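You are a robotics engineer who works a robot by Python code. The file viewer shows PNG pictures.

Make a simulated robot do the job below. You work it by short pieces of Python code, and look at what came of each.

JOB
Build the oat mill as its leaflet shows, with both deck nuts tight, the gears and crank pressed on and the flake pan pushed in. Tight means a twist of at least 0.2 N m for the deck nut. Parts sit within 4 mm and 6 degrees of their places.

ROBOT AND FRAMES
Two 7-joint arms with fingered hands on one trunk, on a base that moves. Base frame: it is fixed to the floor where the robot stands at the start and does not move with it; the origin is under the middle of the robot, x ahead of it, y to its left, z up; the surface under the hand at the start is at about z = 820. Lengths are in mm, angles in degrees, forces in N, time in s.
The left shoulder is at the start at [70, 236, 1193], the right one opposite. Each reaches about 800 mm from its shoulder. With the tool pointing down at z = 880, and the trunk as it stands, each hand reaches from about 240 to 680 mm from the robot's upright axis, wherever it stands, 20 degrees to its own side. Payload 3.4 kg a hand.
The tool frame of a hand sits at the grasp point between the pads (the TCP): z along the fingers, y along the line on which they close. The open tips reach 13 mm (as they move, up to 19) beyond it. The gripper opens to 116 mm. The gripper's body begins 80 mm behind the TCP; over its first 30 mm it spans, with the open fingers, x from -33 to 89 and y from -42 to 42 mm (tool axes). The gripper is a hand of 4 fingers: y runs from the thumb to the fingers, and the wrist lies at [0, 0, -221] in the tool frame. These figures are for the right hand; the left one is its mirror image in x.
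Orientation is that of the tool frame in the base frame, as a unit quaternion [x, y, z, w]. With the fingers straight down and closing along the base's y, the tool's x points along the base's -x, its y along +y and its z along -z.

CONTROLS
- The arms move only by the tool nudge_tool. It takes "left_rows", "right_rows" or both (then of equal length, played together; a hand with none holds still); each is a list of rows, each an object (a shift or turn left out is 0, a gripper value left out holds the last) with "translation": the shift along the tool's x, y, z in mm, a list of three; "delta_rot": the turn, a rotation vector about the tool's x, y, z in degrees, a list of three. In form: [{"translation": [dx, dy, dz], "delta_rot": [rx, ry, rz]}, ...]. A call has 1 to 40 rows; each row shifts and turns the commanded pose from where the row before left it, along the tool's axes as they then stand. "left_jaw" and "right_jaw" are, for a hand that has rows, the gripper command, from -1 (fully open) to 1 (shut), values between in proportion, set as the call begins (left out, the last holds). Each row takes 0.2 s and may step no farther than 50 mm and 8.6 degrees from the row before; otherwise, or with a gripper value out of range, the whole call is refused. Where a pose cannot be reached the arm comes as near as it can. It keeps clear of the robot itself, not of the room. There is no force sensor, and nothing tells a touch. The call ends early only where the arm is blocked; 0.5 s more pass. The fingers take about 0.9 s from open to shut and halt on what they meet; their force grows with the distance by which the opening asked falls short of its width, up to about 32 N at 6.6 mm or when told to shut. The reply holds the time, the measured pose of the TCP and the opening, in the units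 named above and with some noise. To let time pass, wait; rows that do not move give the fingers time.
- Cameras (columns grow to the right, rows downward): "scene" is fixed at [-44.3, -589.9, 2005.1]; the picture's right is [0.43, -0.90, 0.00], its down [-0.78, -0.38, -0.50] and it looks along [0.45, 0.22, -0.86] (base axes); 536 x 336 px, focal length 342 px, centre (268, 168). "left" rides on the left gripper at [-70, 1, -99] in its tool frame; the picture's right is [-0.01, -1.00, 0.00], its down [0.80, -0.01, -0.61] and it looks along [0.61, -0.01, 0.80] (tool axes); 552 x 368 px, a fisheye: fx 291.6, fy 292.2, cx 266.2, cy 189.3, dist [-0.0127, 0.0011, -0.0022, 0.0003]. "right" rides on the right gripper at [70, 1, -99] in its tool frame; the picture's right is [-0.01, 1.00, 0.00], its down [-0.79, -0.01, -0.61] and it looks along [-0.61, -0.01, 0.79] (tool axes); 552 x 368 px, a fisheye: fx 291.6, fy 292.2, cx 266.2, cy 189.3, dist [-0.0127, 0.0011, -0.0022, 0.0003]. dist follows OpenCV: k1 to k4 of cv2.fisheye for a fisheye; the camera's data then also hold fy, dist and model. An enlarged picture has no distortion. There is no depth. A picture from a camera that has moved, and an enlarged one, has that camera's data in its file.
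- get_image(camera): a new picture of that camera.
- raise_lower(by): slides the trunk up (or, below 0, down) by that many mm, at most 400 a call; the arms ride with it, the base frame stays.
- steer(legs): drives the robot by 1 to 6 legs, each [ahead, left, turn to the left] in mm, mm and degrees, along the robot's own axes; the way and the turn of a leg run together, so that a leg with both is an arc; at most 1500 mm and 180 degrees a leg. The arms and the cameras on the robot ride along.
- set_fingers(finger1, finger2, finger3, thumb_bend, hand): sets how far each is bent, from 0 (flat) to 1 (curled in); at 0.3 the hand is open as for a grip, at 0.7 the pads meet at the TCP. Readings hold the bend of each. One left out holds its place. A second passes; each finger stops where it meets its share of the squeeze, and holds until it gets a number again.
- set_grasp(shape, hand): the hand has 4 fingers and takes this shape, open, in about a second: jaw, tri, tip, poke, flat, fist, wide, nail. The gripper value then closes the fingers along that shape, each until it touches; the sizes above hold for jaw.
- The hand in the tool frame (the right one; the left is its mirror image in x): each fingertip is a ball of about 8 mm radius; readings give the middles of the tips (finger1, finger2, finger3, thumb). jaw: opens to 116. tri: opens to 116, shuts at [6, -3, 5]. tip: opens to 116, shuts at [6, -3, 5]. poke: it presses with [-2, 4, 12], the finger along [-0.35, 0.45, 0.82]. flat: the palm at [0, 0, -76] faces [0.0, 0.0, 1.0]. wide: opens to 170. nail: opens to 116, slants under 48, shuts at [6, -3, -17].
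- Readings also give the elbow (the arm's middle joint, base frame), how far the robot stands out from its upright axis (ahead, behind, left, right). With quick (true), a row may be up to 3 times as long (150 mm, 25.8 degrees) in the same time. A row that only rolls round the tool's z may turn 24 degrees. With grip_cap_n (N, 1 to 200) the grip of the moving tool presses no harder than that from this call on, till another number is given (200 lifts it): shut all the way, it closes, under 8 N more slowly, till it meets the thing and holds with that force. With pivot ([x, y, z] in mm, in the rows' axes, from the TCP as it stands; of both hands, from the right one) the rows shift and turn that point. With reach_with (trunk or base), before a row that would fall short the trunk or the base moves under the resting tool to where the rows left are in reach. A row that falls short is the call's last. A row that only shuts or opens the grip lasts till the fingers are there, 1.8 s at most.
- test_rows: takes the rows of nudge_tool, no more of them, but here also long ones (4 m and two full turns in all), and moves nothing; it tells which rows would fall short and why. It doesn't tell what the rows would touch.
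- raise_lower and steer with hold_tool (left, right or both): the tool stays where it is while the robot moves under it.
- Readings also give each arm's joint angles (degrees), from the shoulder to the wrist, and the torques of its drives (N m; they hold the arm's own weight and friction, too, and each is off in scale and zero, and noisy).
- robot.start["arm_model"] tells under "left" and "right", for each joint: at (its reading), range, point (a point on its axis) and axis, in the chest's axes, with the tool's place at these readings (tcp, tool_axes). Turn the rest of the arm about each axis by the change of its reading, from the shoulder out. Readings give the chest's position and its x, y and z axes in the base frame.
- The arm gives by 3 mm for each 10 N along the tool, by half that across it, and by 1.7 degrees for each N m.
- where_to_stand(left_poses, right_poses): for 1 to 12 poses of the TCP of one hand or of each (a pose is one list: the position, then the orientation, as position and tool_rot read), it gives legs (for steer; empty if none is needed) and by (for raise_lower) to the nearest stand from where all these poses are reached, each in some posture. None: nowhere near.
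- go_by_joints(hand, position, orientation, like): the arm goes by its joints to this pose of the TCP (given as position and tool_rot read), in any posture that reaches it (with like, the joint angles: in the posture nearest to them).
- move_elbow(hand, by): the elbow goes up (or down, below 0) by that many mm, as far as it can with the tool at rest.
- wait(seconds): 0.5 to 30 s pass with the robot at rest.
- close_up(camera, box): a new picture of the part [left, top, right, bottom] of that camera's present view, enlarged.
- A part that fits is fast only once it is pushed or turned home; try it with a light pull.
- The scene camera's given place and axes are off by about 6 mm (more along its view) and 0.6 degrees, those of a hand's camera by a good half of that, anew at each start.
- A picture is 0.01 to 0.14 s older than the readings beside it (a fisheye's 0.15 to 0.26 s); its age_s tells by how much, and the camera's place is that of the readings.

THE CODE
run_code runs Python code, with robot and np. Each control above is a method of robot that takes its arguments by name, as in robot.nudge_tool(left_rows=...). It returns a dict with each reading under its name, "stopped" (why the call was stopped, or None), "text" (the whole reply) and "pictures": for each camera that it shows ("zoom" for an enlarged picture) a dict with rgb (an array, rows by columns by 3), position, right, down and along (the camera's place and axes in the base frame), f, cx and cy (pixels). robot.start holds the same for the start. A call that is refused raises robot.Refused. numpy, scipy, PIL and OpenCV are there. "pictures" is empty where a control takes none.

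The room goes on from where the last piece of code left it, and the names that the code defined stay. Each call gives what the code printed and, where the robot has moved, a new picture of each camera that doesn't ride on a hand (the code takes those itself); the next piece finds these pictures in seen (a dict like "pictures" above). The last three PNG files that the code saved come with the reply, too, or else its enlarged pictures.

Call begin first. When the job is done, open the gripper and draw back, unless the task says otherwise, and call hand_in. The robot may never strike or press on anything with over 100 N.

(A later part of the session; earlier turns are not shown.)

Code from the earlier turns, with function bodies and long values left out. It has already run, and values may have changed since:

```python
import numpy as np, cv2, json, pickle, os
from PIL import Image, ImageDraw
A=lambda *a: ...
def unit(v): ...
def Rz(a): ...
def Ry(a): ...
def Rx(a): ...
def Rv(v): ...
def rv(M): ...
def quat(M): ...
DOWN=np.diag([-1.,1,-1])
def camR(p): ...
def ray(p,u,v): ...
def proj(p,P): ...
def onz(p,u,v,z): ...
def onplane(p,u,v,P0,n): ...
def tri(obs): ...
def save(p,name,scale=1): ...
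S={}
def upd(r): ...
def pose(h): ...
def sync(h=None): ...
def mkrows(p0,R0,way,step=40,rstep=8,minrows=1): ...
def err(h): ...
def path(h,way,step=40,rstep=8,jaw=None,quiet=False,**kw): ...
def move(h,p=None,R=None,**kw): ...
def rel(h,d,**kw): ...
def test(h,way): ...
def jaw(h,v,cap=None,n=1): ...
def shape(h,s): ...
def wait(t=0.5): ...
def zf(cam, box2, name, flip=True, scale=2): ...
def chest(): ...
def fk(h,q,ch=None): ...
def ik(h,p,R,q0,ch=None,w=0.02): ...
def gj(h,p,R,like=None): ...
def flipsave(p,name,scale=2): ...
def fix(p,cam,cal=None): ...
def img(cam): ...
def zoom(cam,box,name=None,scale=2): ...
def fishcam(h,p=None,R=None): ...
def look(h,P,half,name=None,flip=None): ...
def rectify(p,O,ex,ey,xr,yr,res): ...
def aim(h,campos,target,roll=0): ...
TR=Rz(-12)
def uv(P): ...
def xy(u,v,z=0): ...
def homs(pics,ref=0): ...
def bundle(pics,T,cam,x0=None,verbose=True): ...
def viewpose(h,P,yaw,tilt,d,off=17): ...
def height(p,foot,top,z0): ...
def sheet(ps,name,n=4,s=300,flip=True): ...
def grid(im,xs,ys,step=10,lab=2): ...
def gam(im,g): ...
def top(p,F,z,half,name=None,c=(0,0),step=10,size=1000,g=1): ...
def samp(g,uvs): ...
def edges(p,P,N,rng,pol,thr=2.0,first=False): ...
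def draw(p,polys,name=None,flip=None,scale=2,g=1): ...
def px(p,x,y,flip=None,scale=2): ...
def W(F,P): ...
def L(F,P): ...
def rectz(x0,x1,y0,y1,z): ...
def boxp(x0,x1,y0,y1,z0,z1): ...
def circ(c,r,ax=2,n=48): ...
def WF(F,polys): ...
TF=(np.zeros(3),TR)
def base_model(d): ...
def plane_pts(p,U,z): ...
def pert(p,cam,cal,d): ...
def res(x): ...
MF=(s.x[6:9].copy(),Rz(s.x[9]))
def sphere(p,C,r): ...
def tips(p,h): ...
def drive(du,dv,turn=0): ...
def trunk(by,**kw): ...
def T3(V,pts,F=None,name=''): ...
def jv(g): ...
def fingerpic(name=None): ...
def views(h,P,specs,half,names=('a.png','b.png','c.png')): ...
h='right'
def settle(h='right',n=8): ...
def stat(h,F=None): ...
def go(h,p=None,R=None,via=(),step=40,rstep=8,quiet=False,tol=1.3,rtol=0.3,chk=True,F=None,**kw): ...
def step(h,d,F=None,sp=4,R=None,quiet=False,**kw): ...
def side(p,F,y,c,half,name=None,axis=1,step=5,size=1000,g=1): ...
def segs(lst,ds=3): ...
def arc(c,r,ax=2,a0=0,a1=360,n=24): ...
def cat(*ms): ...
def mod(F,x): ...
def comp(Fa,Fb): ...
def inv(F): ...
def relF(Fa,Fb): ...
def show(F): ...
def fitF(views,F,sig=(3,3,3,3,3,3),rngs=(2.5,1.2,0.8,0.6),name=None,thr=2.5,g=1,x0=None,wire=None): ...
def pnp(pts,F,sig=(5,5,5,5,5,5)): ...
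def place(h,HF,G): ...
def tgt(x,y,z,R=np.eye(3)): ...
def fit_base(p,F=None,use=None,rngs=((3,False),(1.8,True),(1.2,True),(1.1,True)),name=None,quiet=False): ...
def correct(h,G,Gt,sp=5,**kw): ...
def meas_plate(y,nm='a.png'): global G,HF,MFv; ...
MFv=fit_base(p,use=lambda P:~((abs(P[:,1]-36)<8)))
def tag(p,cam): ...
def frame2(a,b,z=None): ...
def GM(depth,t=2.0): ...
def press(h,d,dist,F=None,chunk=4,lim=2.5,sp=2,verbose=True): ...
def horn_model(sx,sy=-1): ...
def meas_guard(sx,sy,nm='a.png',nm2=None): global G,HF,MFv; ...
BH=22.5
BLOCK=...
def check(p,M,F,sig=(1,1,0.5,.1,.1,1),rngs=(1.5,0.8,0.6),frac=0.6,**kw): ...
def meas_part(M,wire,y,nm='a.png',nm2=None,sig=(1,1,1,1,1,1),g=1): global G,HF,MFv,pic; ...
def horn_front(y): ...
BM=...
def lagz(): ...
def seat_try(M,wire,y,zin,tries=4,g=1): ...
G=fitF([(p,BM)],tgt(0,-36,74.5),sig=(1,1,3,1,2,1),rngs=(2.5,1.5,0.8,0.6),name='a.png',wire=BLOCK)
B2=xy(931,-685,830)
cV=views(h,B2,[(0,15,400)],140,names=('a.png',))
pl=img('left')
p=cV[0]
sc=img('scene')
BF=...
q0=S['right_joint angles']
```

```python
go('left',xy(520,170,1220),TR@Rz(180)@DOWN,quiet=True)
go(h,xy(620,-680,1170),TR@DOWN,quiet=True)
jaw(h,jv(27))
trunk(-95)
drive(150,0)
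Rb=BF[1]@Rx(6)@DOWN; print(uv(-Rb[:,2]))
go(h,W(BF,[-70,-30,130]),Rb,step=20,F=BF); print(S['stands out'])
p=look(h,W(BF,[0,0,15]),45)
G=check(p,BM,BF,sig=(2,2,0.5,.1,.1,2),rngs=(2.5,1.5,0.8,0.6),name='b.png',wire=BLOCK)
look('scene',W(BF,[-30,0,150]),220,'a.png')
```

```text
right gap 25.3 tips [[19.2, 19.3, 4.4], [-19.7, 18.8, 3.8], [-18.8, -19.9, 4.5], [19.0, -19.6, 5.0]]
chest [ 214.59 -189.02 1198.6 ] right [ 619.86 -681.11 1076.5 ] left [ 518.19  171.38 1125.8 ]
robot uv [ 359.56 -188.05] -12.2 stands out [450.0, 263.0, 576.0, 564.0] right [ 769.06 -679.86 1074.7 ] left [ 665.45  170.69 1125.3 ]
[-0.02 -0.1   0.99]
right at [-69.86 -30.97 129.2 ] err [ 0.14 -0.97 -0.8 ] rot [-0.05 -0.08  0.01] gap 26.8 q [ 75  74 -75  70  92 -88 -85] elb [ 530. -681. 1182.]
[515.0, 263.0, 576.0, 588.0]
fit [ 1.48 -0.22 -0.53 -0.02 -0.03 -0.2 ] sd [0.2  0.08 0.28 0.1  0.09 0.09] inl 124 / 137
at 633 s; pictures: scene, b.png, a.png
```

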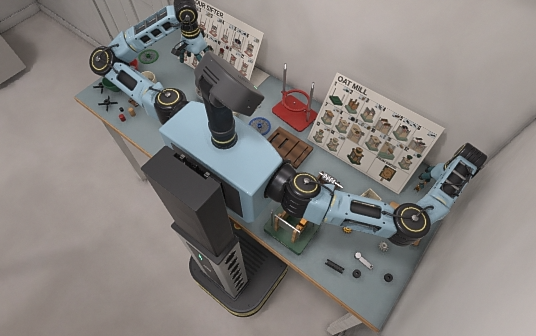

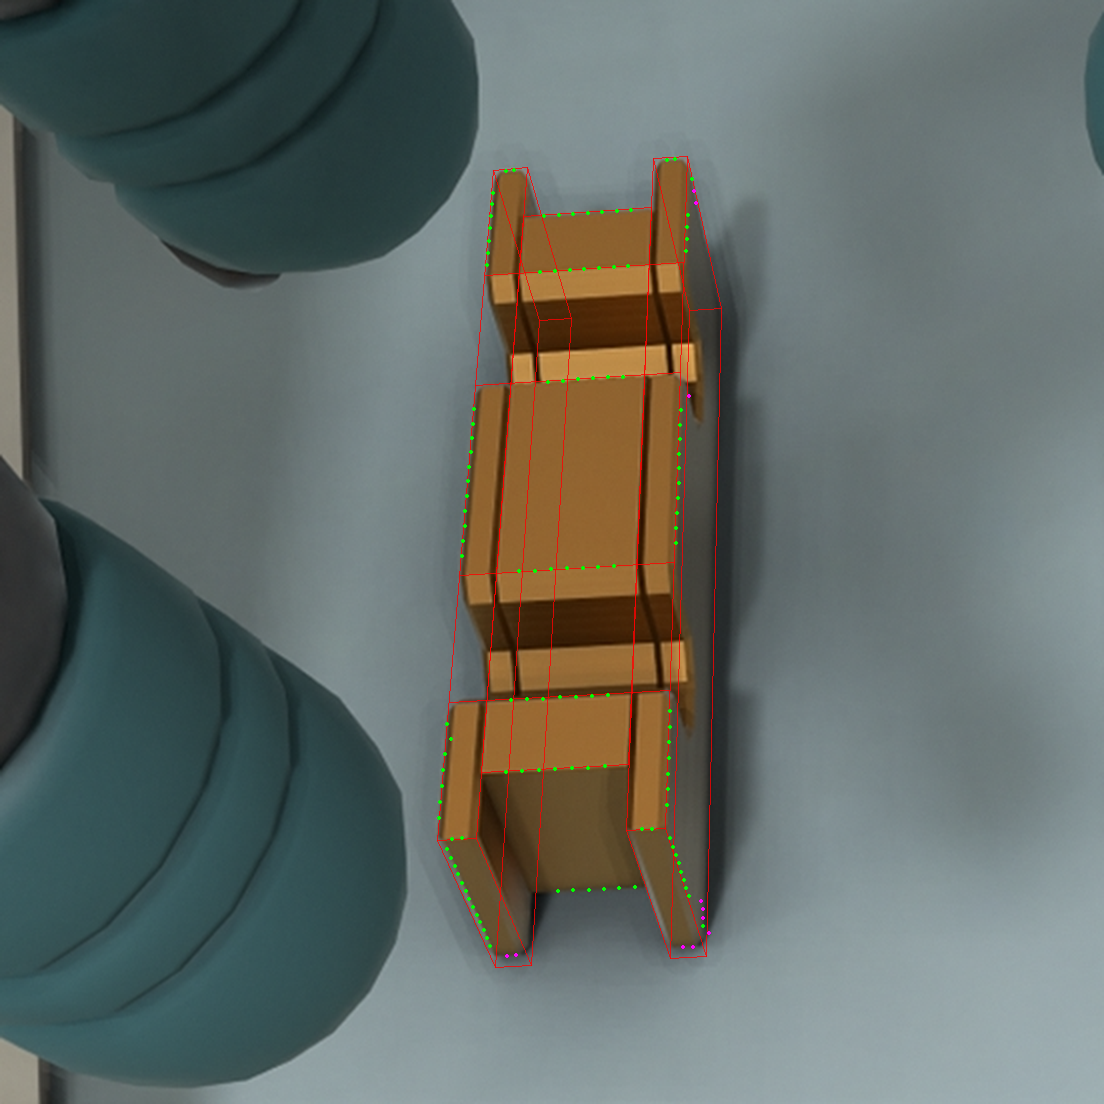

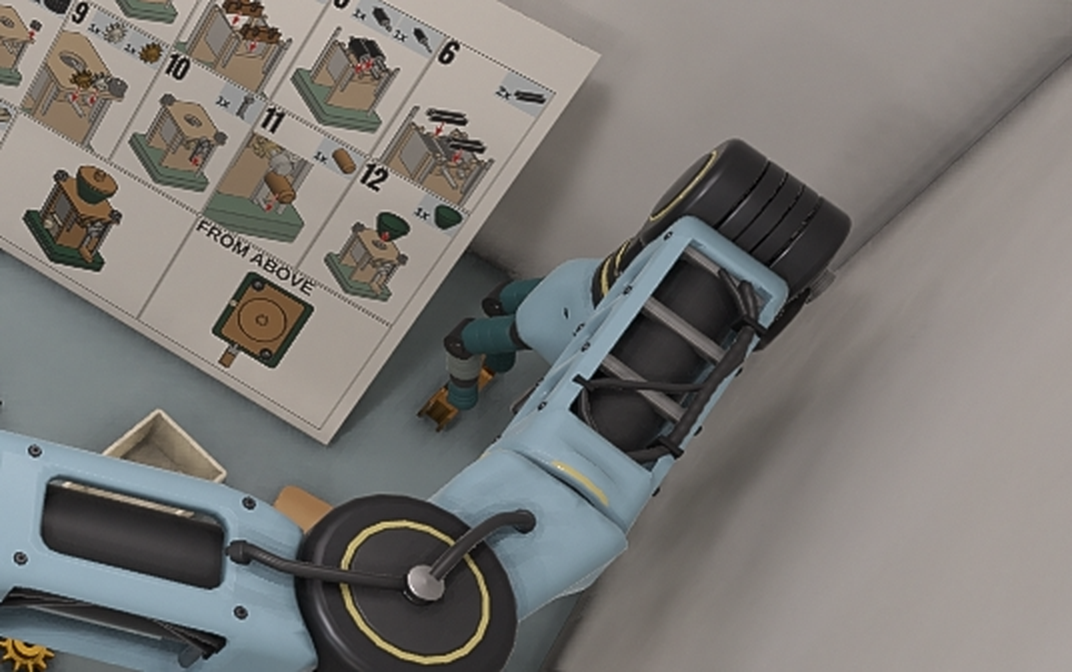

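```python
BF=G
go(h,W(BF,[0,0,43]),Rb,via=[(W(BF,[-40,-24,65]),None),(W(BF,[-3,-14,45]),None)],step=10,F=BF)
p=look(h,W(BF,[0,0,15]),45)
G=check(p,BM,BF,name='b.png',wire=BLOCK); print(L(G,p['tool'][0]))
look('scene',W(BF,[-30,0,100]),160,'c.png')
correct(h,p['tool'],comp(G,(A(0,-0.4,16.5),Rx(6)@DOWN)),sp=4); stat(h,G)
jaw(h,1,cap=14); wait(0.5)
HF=relF(pose(h),G)
step(h,[0,-4,16],G,sp=4); step(h,[-10,-12,10],G,sp=6); step(h,[-60,-14,40],G,sp=10)
p=look(h,W(pose(h),[3,0,0]),45)
G=check(p,BM,comp(p['tool'],HF),sig=(2,2,2,4,2,2),rngs=(2,1.2,0.8,0.6),name='a.png',wire=BLOCK); HF=relF(p['tool'],G); print(show(relF((np.zeros(3),DOWN),HF)))
```

```text
right at [ 0.2   0.12 44.23] err [0.2  0.12 1.23] rot [-0.16 -0.06  0.01] gap 27.4 q [ 72  48 -76  33  89 -81 -96] elb [ 623. -613. 1142.]
fit [-0.04 -0.41  0.25  0.02 -0.01 -0.36] sd [0.1  0.05 0.16 0.1  0.09 0.09] inl 129 / 137
[-0.56  0.92 44.34]
right at [-0.24 -0.41 15.48] err [-0.84  0.49  0.58] rot [-0.06  0.16 -0.08] gap 27.6
right gap 14.1 tips [[18.7, 14.3, 4.5], [-18.9, 15.1, 5.0], [-19.1, -16.4, 5.0], [18.5, -15.9, 4.3]]
right at [-2.29 -3.47 30.48] err [-2.89  1.44 -0.42] rot [-0.04  0.05 -0.09] gap 14.7
right at [-10.12 -17.46  40.09] err [-0.72 -0.56 -0.82] rot [-0.04  0.05 -0.09] gap 14.7
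right at [-70.08 -30.02  78.93] err [-0.68  0.89 -1.97] rot [-0.04  0.05 -0.09] gap 14.7
fit [-0.67  0.78 -0.2   0.22 -1.16 -0.13] sd [0.14 0.14 0.16 0.4  0.18 0.11] inl 126 / 137
[ -0.83  -1.46 -16.02] [-5.83 -1.39 -0.06]
at 647 s; pictures: scene, b.png, c.png, a.png
```

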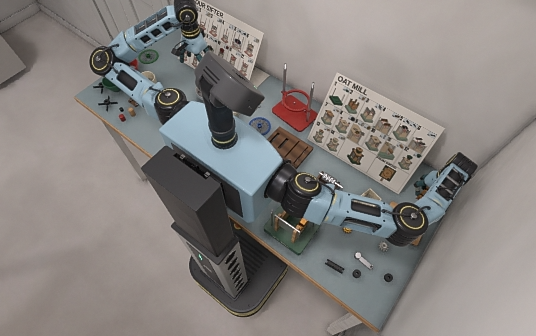

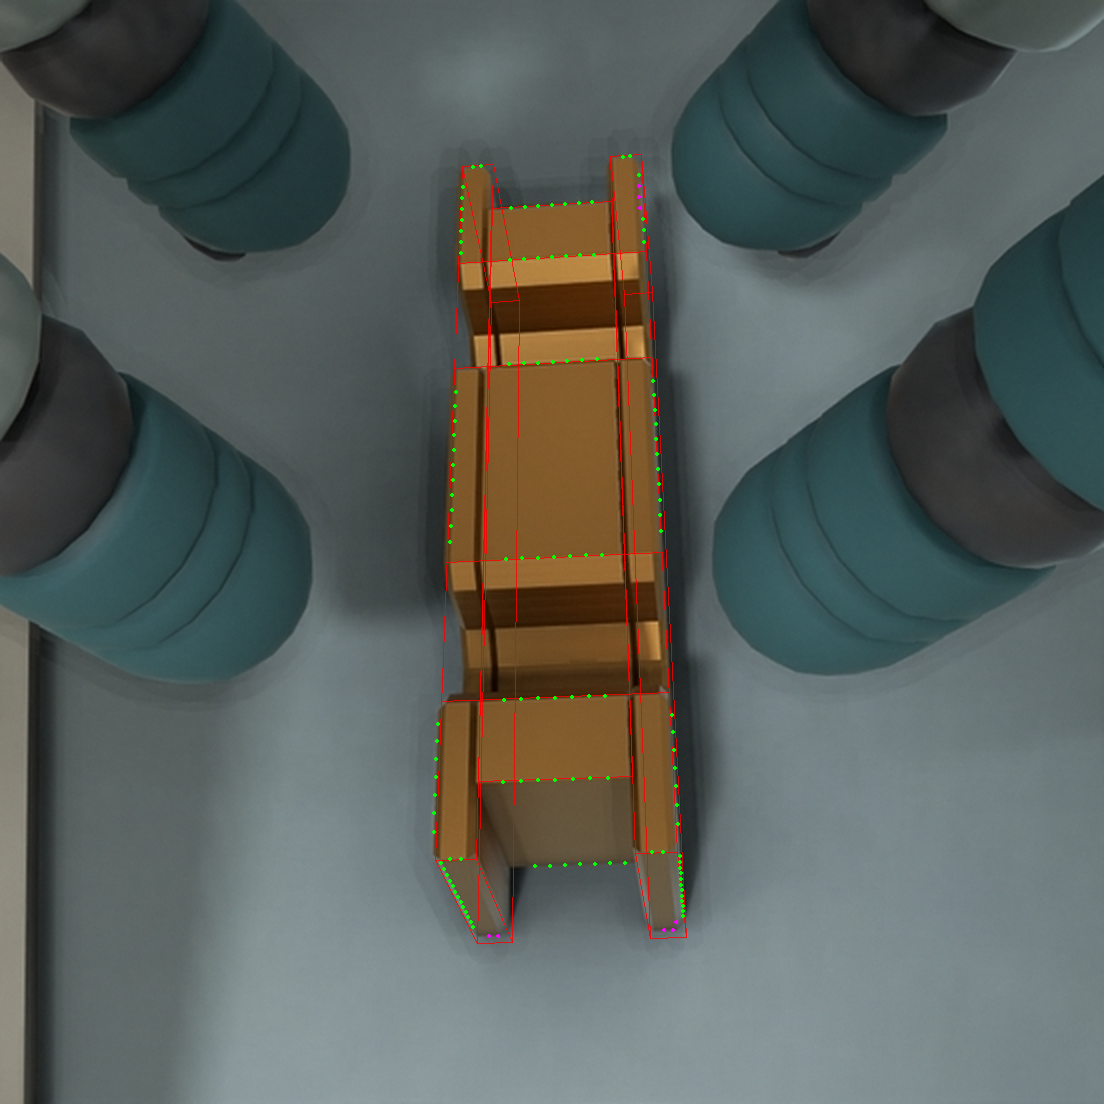

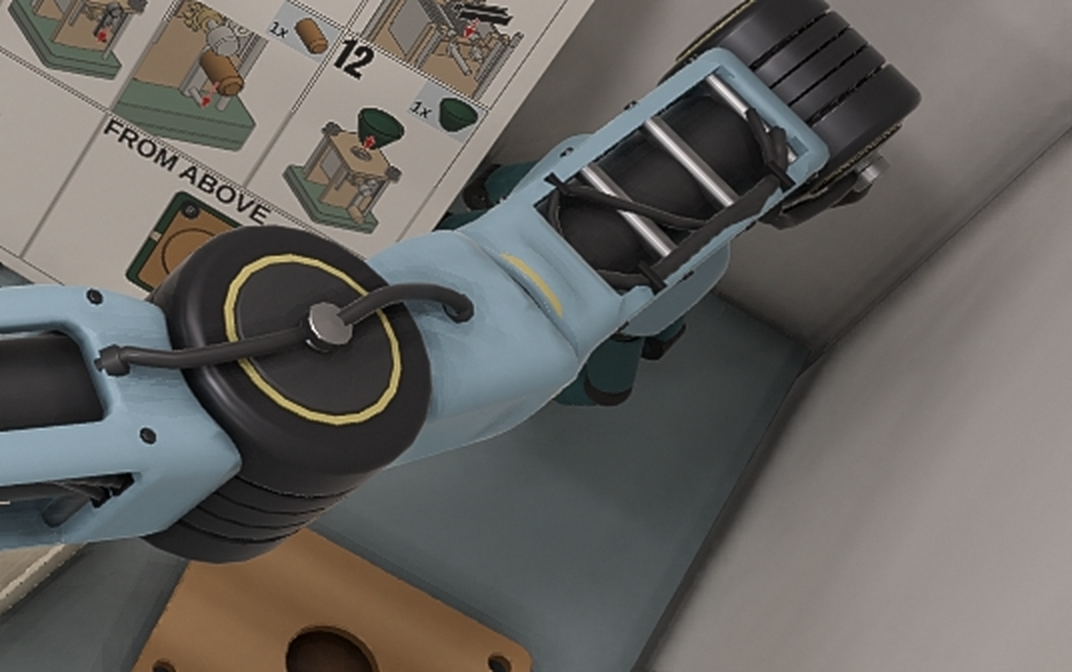

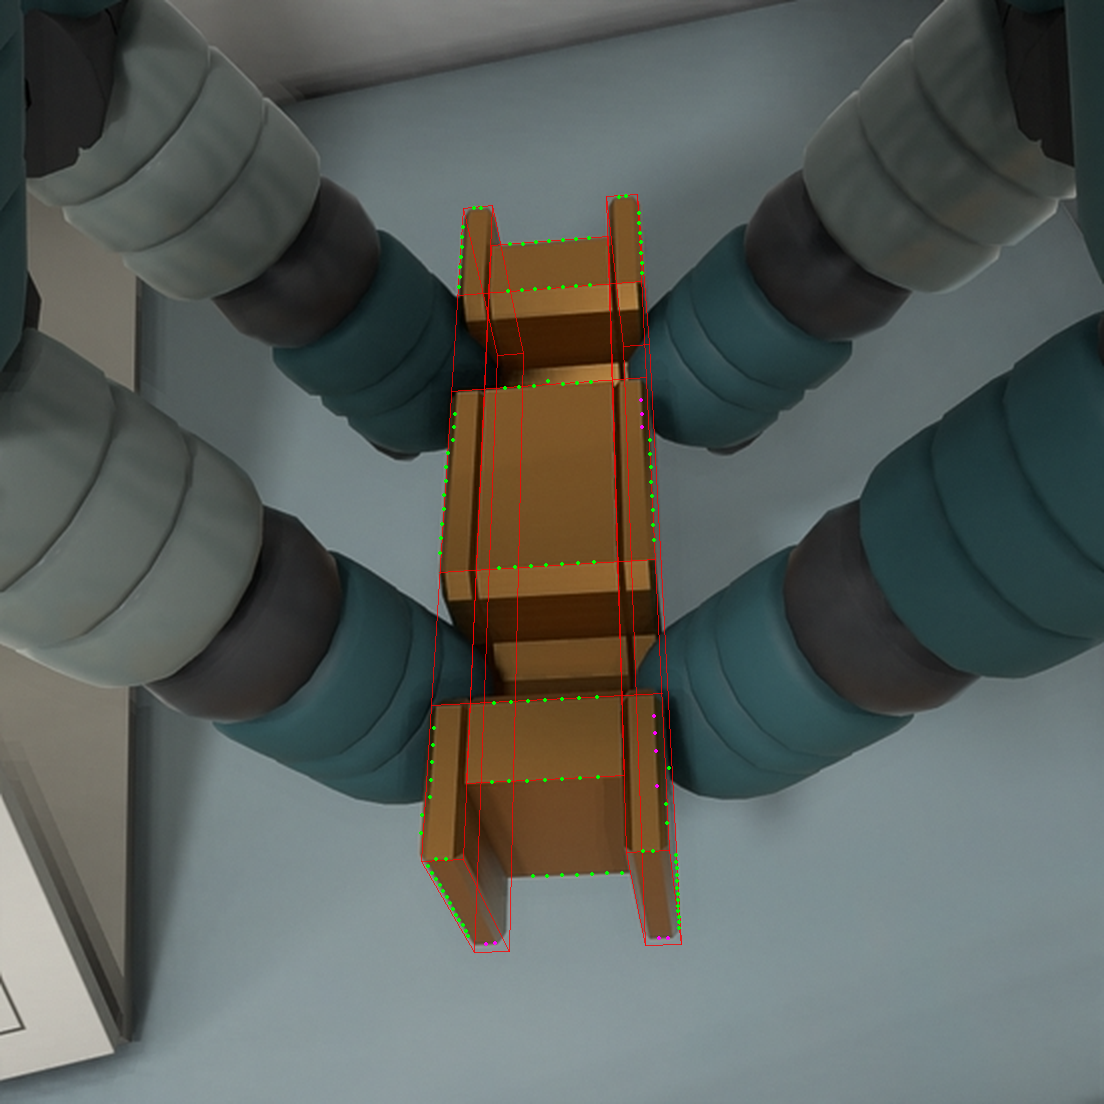

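```python
go(h,xy(790,-690,1060),step=25,quiet=True)
drive(-260,35)
trunk(95)
pp,R=place(h,HF,tgt(0,36,190)); go(h,pp,R,via=[(xy(500,-500,1100),None)],step=25,F=MF)
pp,R=place(h,HF,tgt(0,36,120)); go(h,pp,R,step=10,F=MF)
meas_part(BM,BLOCK,36,None,None,sig=(1,1,1,2,1,1))
correct(h,G,comp(MFv,(A(0,36,113),np.eye(3))),sp=3)
meas_part(BM,BLOCK,36,'a.png','b.png')
```

```text
robot uv [  87.17 -150.87] -12.5 stands out [469.0, 263.0, 576.0, 577.0] right [ 516.6  -652.25 1059.8 ] left [ 392.47  205.9  1125.6 ]
chest [  89.84 -154.29 1292.7 ] right [ 515.81 -651.9  1154.4 ] left [ 392.84  205.57 1220.6 ]
right at [  1.27  36.43 205.91] err [ 0.05  0.6  -0.14] rot [-0.08  0.12  0.07] gap 12.5 q [ 72  66 -74 125  88 -90 -32] elb [ 289. -627. 1259.]
right at [  2.34  35.22 135.21] err [ 1.11 -0.61 -0.84] rot [ 0.11 -0.23 -0.06] gap 12.7 q [ 64  65 -79 122  79 -81 -34] elb [ 284. -627. 1235.]
fit [-0.72 -1.28 -0.55 -3.52  0.04  0.48] sd [0.19 0.21 0.26 0.58 0.38 0.13] inl 58 / 137
fit [ 1.13 -0.15 -0.56 -0.01  0.    0.1 ] sd [0.13 0.14 0.34 0.05 0.05 0.07] inl 43 / 68
part in mill [ -0.84  34.04 119.25] [-3.3  -0.18  0.35] gap 12.7
fit [ 0.57 -0.16 -0.75 -0.15 -4.89 -0.01] sd [0.18 0.22 0.22 0.55 0.26 0.14] inl 82 / 137
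fit [ 0.88  0.79 -0.37 -0.01  0.    0.05] sd [0.13 0.14 0.32 0.05 0.05 0.07] inl 49 / 68
part in mill [ -0.41  34.64 113.35] [-0.41 -4.54 -0.15] gap 12.8
at 666 s; pictures: scene, a.png, b.png
```

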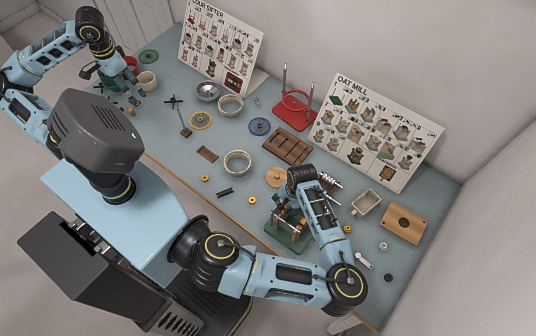

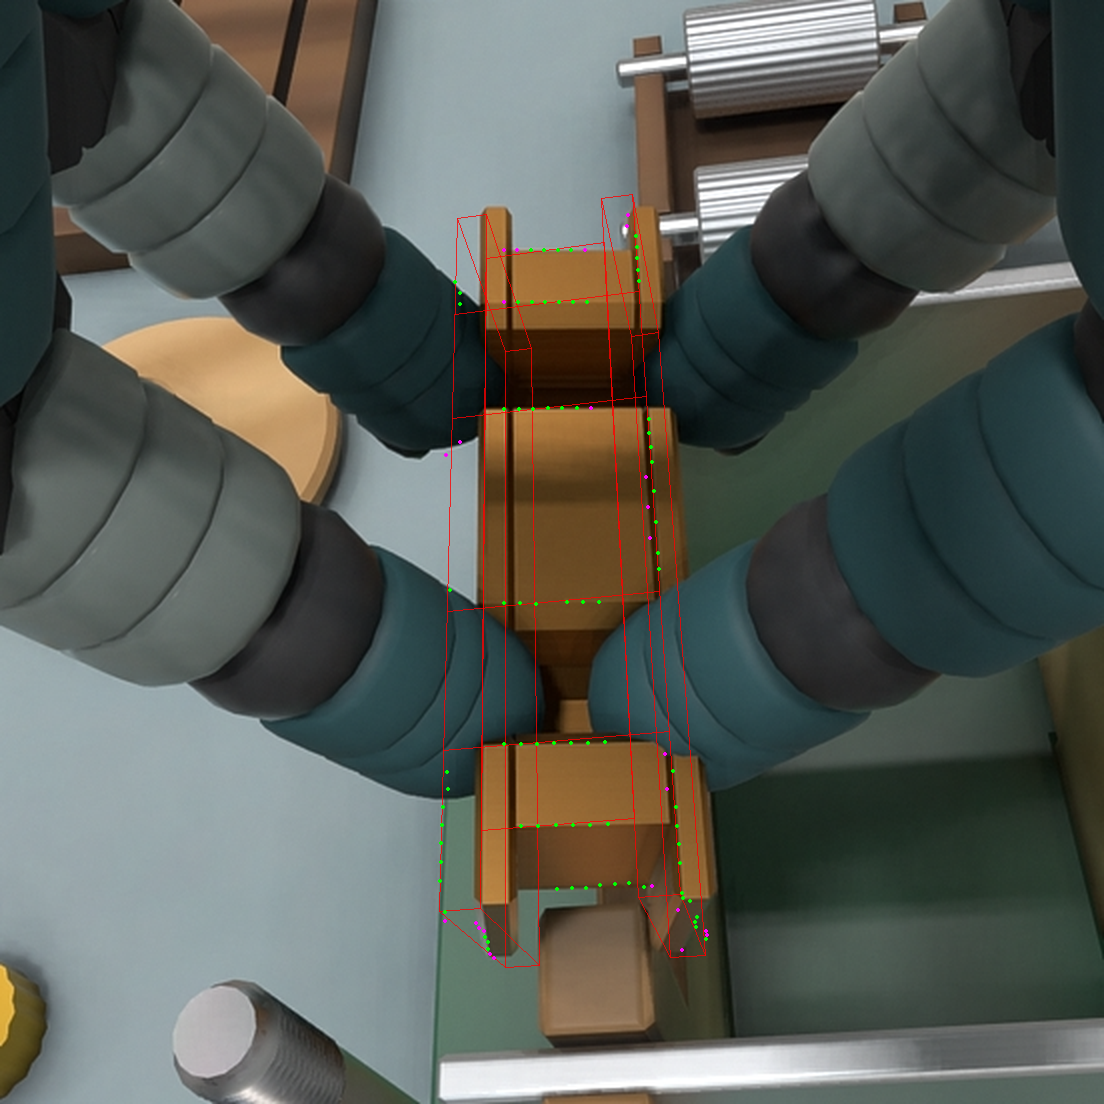

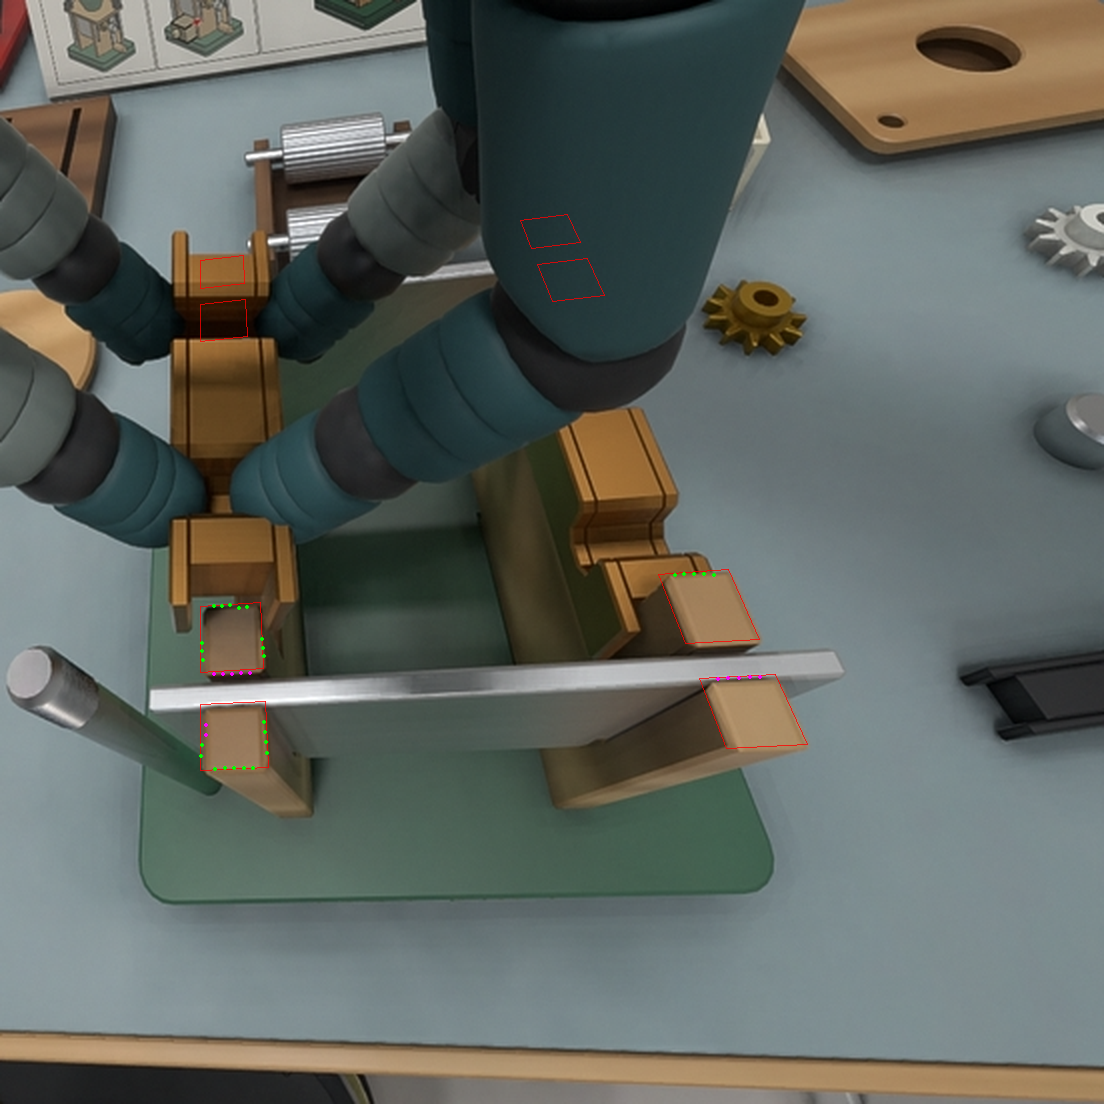

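```python
step(h,[0,0,45],MF,sp=8)
Rn=TR@DOWN
go(h,xy(505,-548,900),Rn,via=[(xy(505,-548,1030),Rn)],step=15)
p=look(h,W(pose(h),[3,0,0]),45,'a.png')
print(S['right_fingertips'])
```

```text
right at [  2.96  36.67 174.81] err [ 0.84 -0.15 -0.03] rot [ 0.04  0.08 -0.21] gap 12.6
right at [ 504.51 -548.7   900.  ] err [-0.49 -0.7   0.  ] rot [ 0.    0.   -0.05] gap 13.5 q [ 59  75 -84  99  78 -68 -64] elb [ 244. -651. 1245.]
[[19.1, 9.3, 2.7], [-18.7, 13.2, 4.6], [-19.7, -15.5, 2.9], [18.3, -9.7, 3.4]]
at 674 s; pictures: scene, a.png
```

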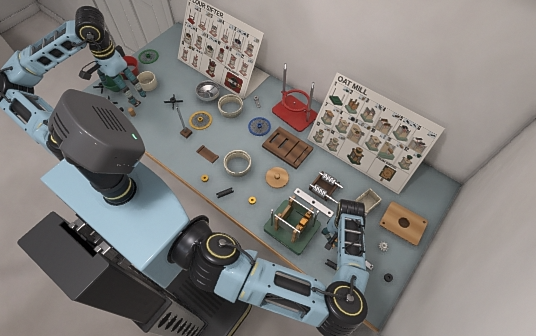

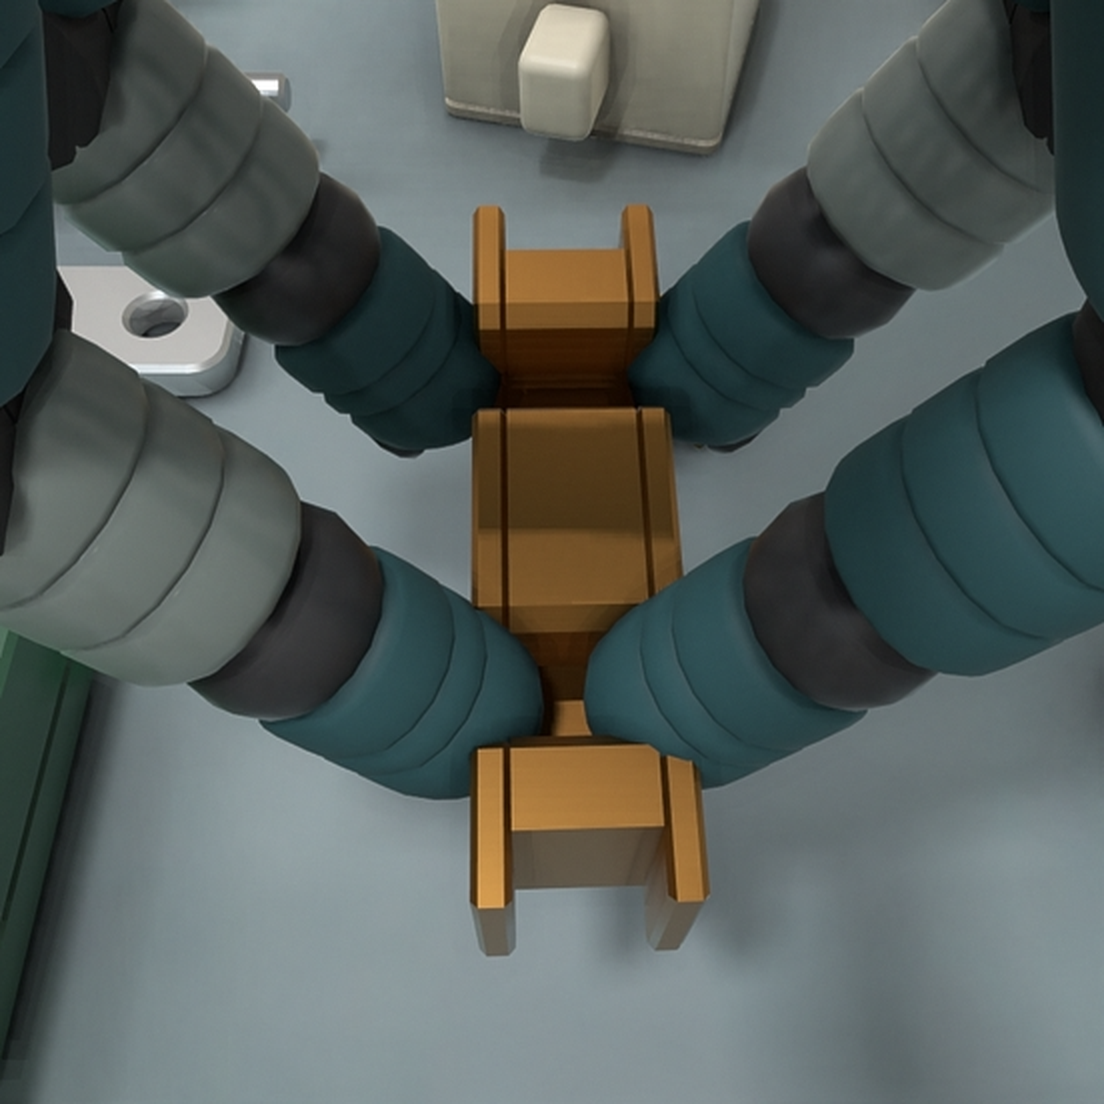

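```python
G=pnp([([32.9,7.2,BH],px(p,488,207)),([32.9,-7.2,BH],px(p,638,206)),([-32.9,7.2,BH],px(p,490,907)),([-32.9,-7.2,BH],px(p,688,900)),([-32.9,7.2,0.5],px(p,497,955)),([-32.9,-7.2,0.5],px(p,666,950))],comp(p['tool'],HF),sig=(3,3,3,10,8,4))
G=fitF([(p,BM)],G,sig=(1,1,1,2,2,1),rngs=(0.8,0.6),name='b.png',wire=BLOCK); HF=relF(p['tool'],G); print(show(relF((np.zeros(3),DOWN),HF)))
Gt=(xy(505,-548,828),TR); pp,R=place(h,HF,Gt); go(h,pp,R,step=10)
press(h,[0,0,-1],10,F=TF,chunk=2,lim=1.5)
jaw(h,jv(34),n=3); step(h,[0,0,32],sp=6)
p=look(h,Gt[0],50,'a.png')
```

```text
pnp [ 1.    2.28 -1.14 10.47 -1.8   0.15] res [-0.14  0.02  0.12  0.09  0.    0.05  0.03  0.01 -0.22 -0.11  0.18 -0.06]
fit [-0.36  0.16  0.66  0.34  0.27  0.05] sd [0.11 0.13 0.15 0.38 0.19 0.1 ] inl 127 / 137
[ -0.29  -0.84 -17.93] [ 1.31 -7.61  1.7 ]
right at [ 507.1 -546.   845.9] err [-0.59  0.79  0.19] rot [-0.08 -0.01 -0.23] gap 13.2 q [ 56  63 -86  85  78 -70 -65] elb [ 280. -619. 1209.]
pressed 10 lags [0.2, 0.5, 0.8, 1.5, 0.7]
right at [ 508.97 -546.11  836.6 ] err [1.27 0.68 0.89] rot [-0.08 -0.03 -0.23] gap 13.5
right gap 22.0 tips [[18.1, 15.7, 4.3], [-19.0, 14.0, 4.5], [-19.1, -17.1, 3.7], [19.1, -17.9, 4.2]]
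right at [ 508.8  -546.76  868.6 ] err [1.1  0.03 0.89] rot [-0.08 -0.03 -0.23] gap 34.0
at 687 s; pictures: scene, b.png, a.png
```

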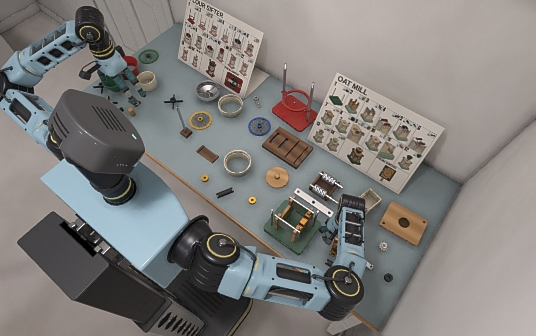

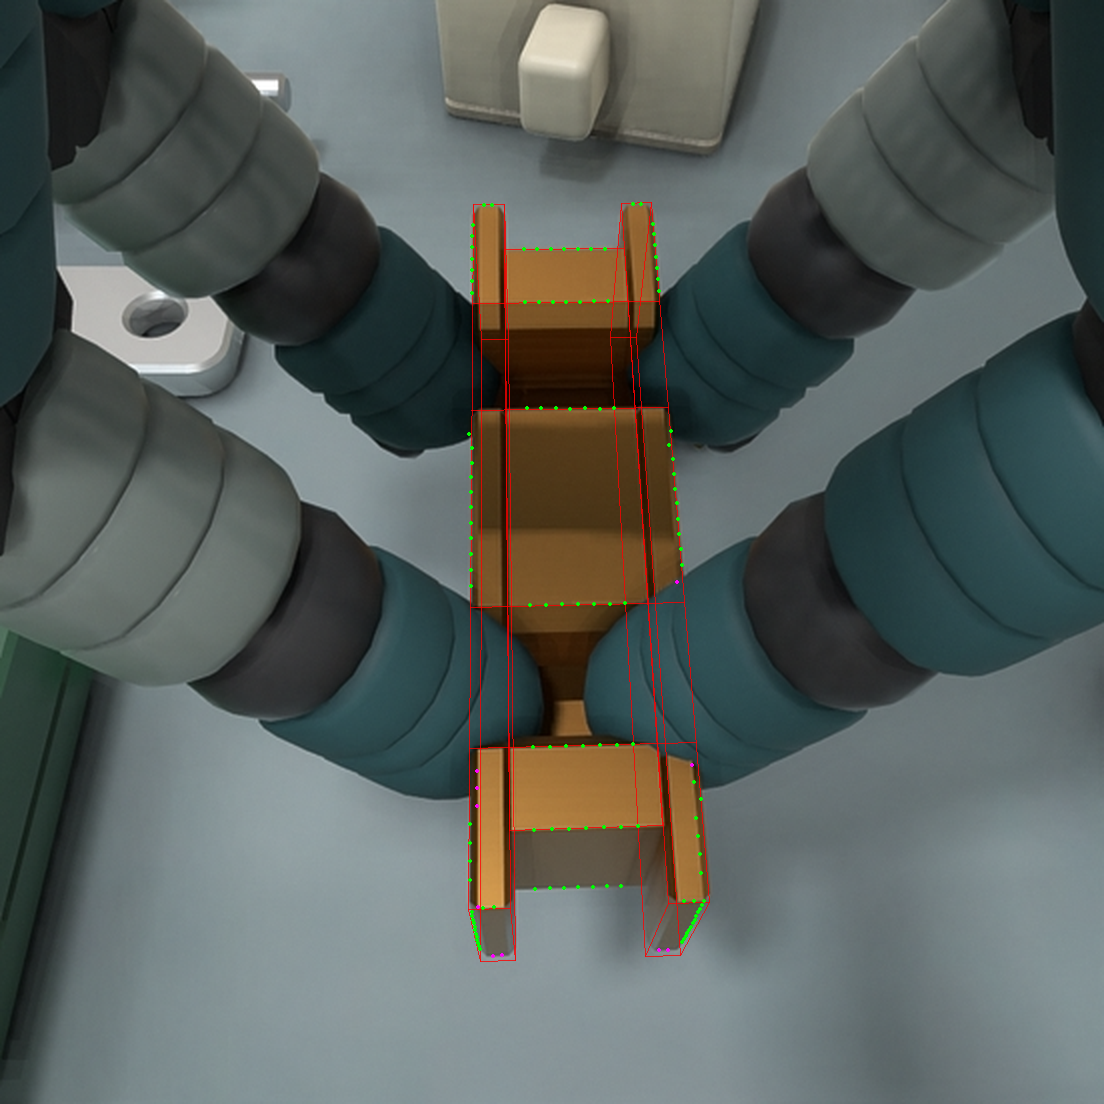

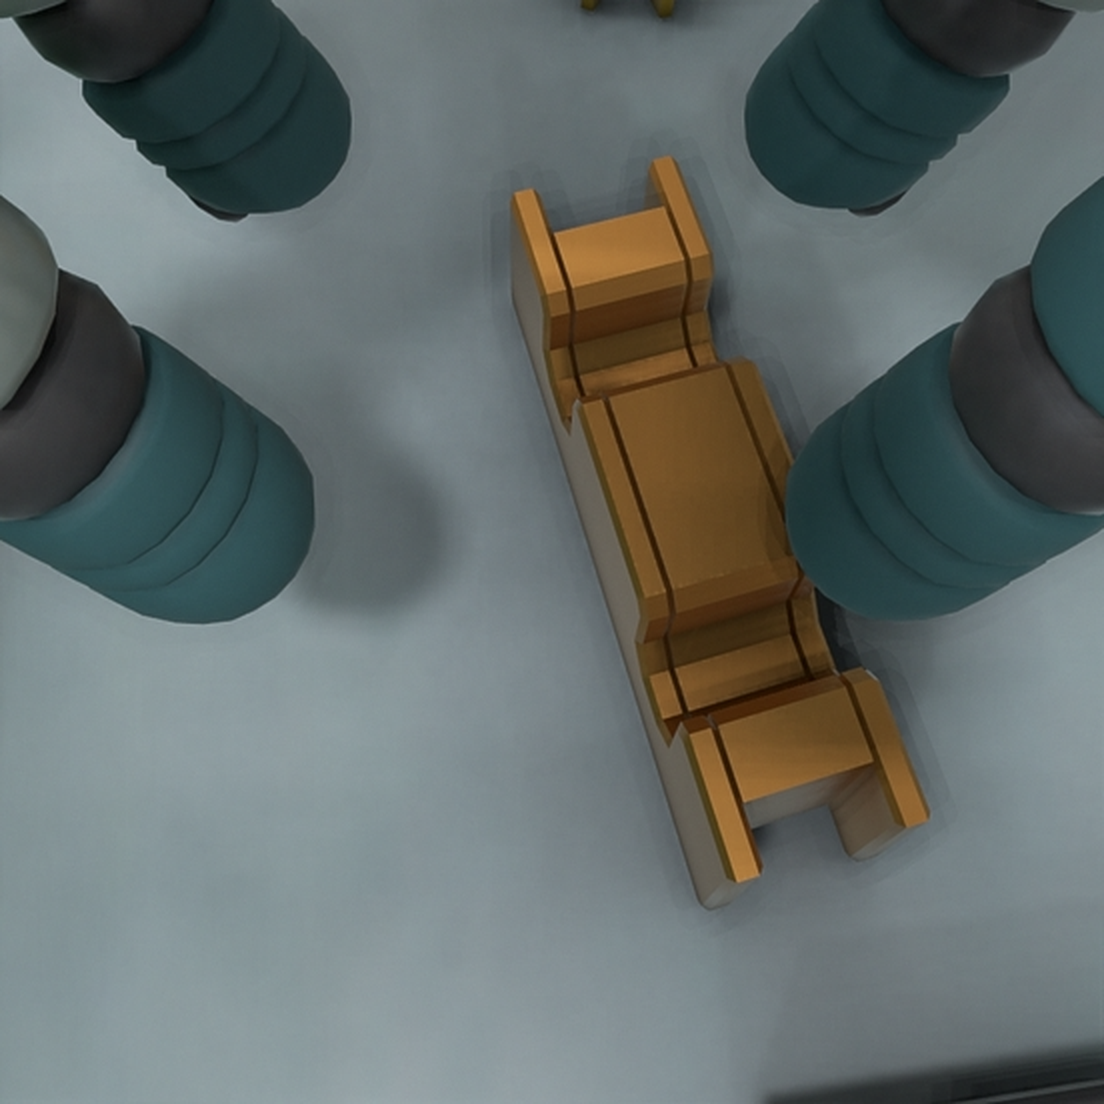

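```python
step(h,[0,0,90],sp=20,quiet=True)
def fing(h,f1=None,f2=None,f3=None,th=None,quiet=False):
    kw={k:float(v) for k,v in dict(finger1=f1,finger2=f2,finger3=f3,thumb_bend=th).items() if v is not None}
    upd(robot.set_fingers(hand=h,**kw))
    if not quiet: print(h,'bend',S[h+'_bend'],'tips',S[h+'_fingertips'],'gap',S[h+'_finger_gap'])
ims=[]
for b in (0,0.1,0.2,0.4,0.5,0.6,0.65,0.7,0.8,0.9,1.0):
    fing(h,f2=b,f3=b)
    if b in(0,0.8,1.0): ims.append(img(h)['rgb'][::-1,::-1])
Image.fromarray(np.vstack(ims)).save('a.png')
```

```text
right bend [0.59, 0.37, 0.37, 0.58] tips [[19.4, 25.6, 5.0], [-19.2, 56.1, 4.7], [-19.7, -57.1, 2.8], [18.7, -24.9, 4.7]] gap 34.7
right bend [0.59, 0.23, 0.26, 0.58] tips [[19.4, 25.6, 5.0], [-18.5, 73.2, 0.1], [-18.7, -70.6, 1.9], [18.7, -24.9, 4.7]] gap 34.7
right bend [0.59, 0.2, 0.25, 0.58] tips [[19.4, 25.6, 5.0], [-19.3, 75.0, 0.8], [-19.0, -70.6, 2.0], [18.7, -24.9, 4.7]] gap 34.7
right bend [0.59, 0.31, 0.35, 0.58] tips [[19.4, 25.6, 5.0], [-19.0, 63.9, 4.2], [-18.6, -59.7, 4.8], [18.7, -24.9, 4.7]] gap 34.7
right bend [0.59, 0.46, 0.49, 0.58] tips [[19.4, 25.6, 5.0], [-19.3, 43.7, 5.8], [-18.7, -39.1, 5.3], [18.7, -24.9, 4.7]] gap 34.7
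right bend [0.59, 0.59, 0.6, 0.58] tips [[19.4, 25.6, 5.0], [-18.7, 23.0, 5.8], [-18.2, -23.7, 4.5], [18.7, -24.9, 4.7]] gap 34.7
right bend [0.59, 0.65, 0.65, 0.58] tips [[19.4, 25.6, 5.0], [-19.1, 14.7, 5.0], [-19.9, -15.2, 5.0], [18.7, -24.9, 4.7]] gap 34.7
right bend [0.59, 0.7, 0.7, 0.58] tips [[19.4, 25.6, 5.0], [-18.8, 7.7, 4.2], [-19.7, -7.9, 5.6], [18.7, -24.9, 4.7]] gap 34.7
right bend [0.59, 0.71, 0.71, 0.58] tips [[19.4, 25.6, 5.0], [-19.1, 5.6, 3.2], [-19.2, -5.6, 4.5], [18.7, -24.9, 4.7]] gap 34.7
right bend [0.59, 0.71, 0.71, 0.58] tips [[19.4, 25.6, 5.0], [-19.3, 5.3, 3.1], [-18.7, -6.1, 3.0], [18.7, -24.9, 4.7]] gap 34.7
right bend [0.59, 0.71, 0.71, 0.58] tips [[19.4, 25.6, 5.0], [-19.3, 5.3, 3.1], [-18.7, -6.1, 3.0], [18.7, -24.9, 4.7]] gap 34.7
at 702 s; pictures: scene, a.png
```

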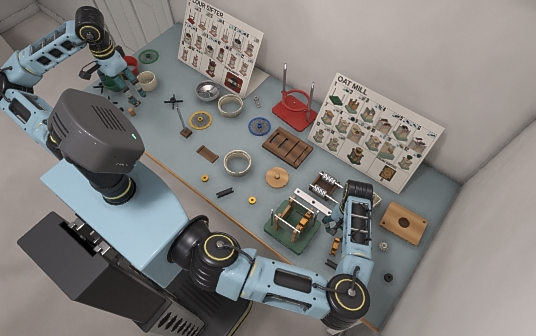

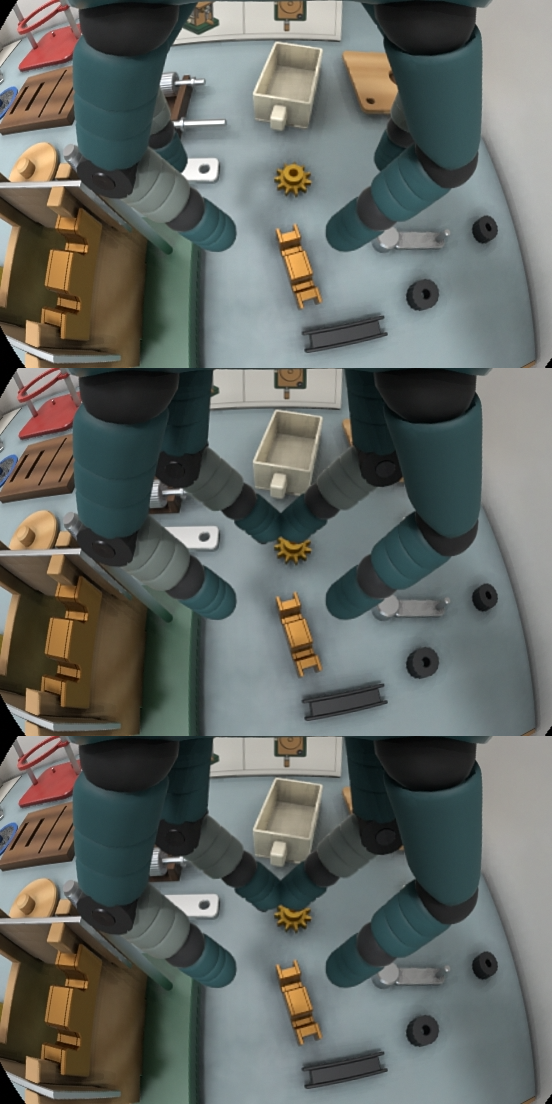

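```python
jaw(h,jv(34),cap=200)
ims=[]
fing(h,f2=0,f3=0); wait(1); print(S['right_fingertips'],S['right_bend']); ims.append(img(h)['rgb'][::-1,::-1])
fing(h,f2=0.1,f3=0.15)
fing(h,f2=0.85,f3=0.3); wait(0.5); print(S['right_fingertips'])
fing(h,f2=1); wait(0.5); print(S['right_fingertips']); ims.append(img(h)['rgb'][::-1,::-1])
fing(h,f3=1); wait(0.5); print(S['right_fingertips']); ims.append(img(h)['rgb'][::-1,::-1])
Image.fromarray(np.vstack(ims)).save('a.png')
```

```text
right gap 33.6 tips [[19.4, 25.6, 5.0], [-18.8, 24.0, 5.0], [-18.5, -24.0, 3.6], [18.7, -24.9, 4.7]]
right bend [0.59, 0.19, 0.2, 0.58] tips [[19.4, 25.6, 5.0], [-18.9, 75.5, -3.0], [-19.3, -74.9, -3.0], [18.7, -24.9, 4.7]] gap 34.7
[[19.4, 25.6, 5.0], [-18.9, 91.8, -10.9], [-20.1, -90.9, -11.1], [18.7, -24.9, 4.7]] [0.59, 0.01, 0.01, 0.58]
right bend [0.59, 0.09, 0.14, 0.58] tips [[19.4, 25.6, 5.0], [-19.2, 84.5, -4.8], [-18.8, -80.4, -3.2], [18.7, -24.9, 4.7]] gap 34.7
right bend [0.59, 0.59, 0.29, 0.58] tips [[19.4, 25.6, 5.0], [-18.6, 21.9, 8.0], [-19.1, -67.0, 4.1], [18.7, -24.9, 4.7]] gap 34.7
[[19.4, 25.6, 5.0], [-18.8, -0.7, 1.4], [-19.1, -67.0, 4.1], [18.7, -24.9, 4.7]]
right bend [0.59, 0.94, 0.29, 0.58] tips [[19.4, 25.6, 5.0], [-18.8, -21.1, -30.9], [-19.1, -67.0, 4.1], [18.7, -24.9, 4.7]] gap 34.7
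[[19.4, 25.6, 5.0], [-19.2, -22.3, -40.6], [-19.1, -67.0, 4.1], [18.7, -24.9, 4.7]]
right bend [0.59, 1.0, 0.7, 0.58] tips [[19.4, 25.6, 5.0], [-18.7, -20.8, -41.1], [-19.0, -9.0, 4.4], [18.7, -24.9, 4.7]] gap 34.7
[[19.4, 25.6, 5.0], [-19.0, -19.0, -42.1], [-19.1, 3.9, -4.5], [18.7, -24.9, 4.7]]
at 712 s; pictures: scene, a.png
```

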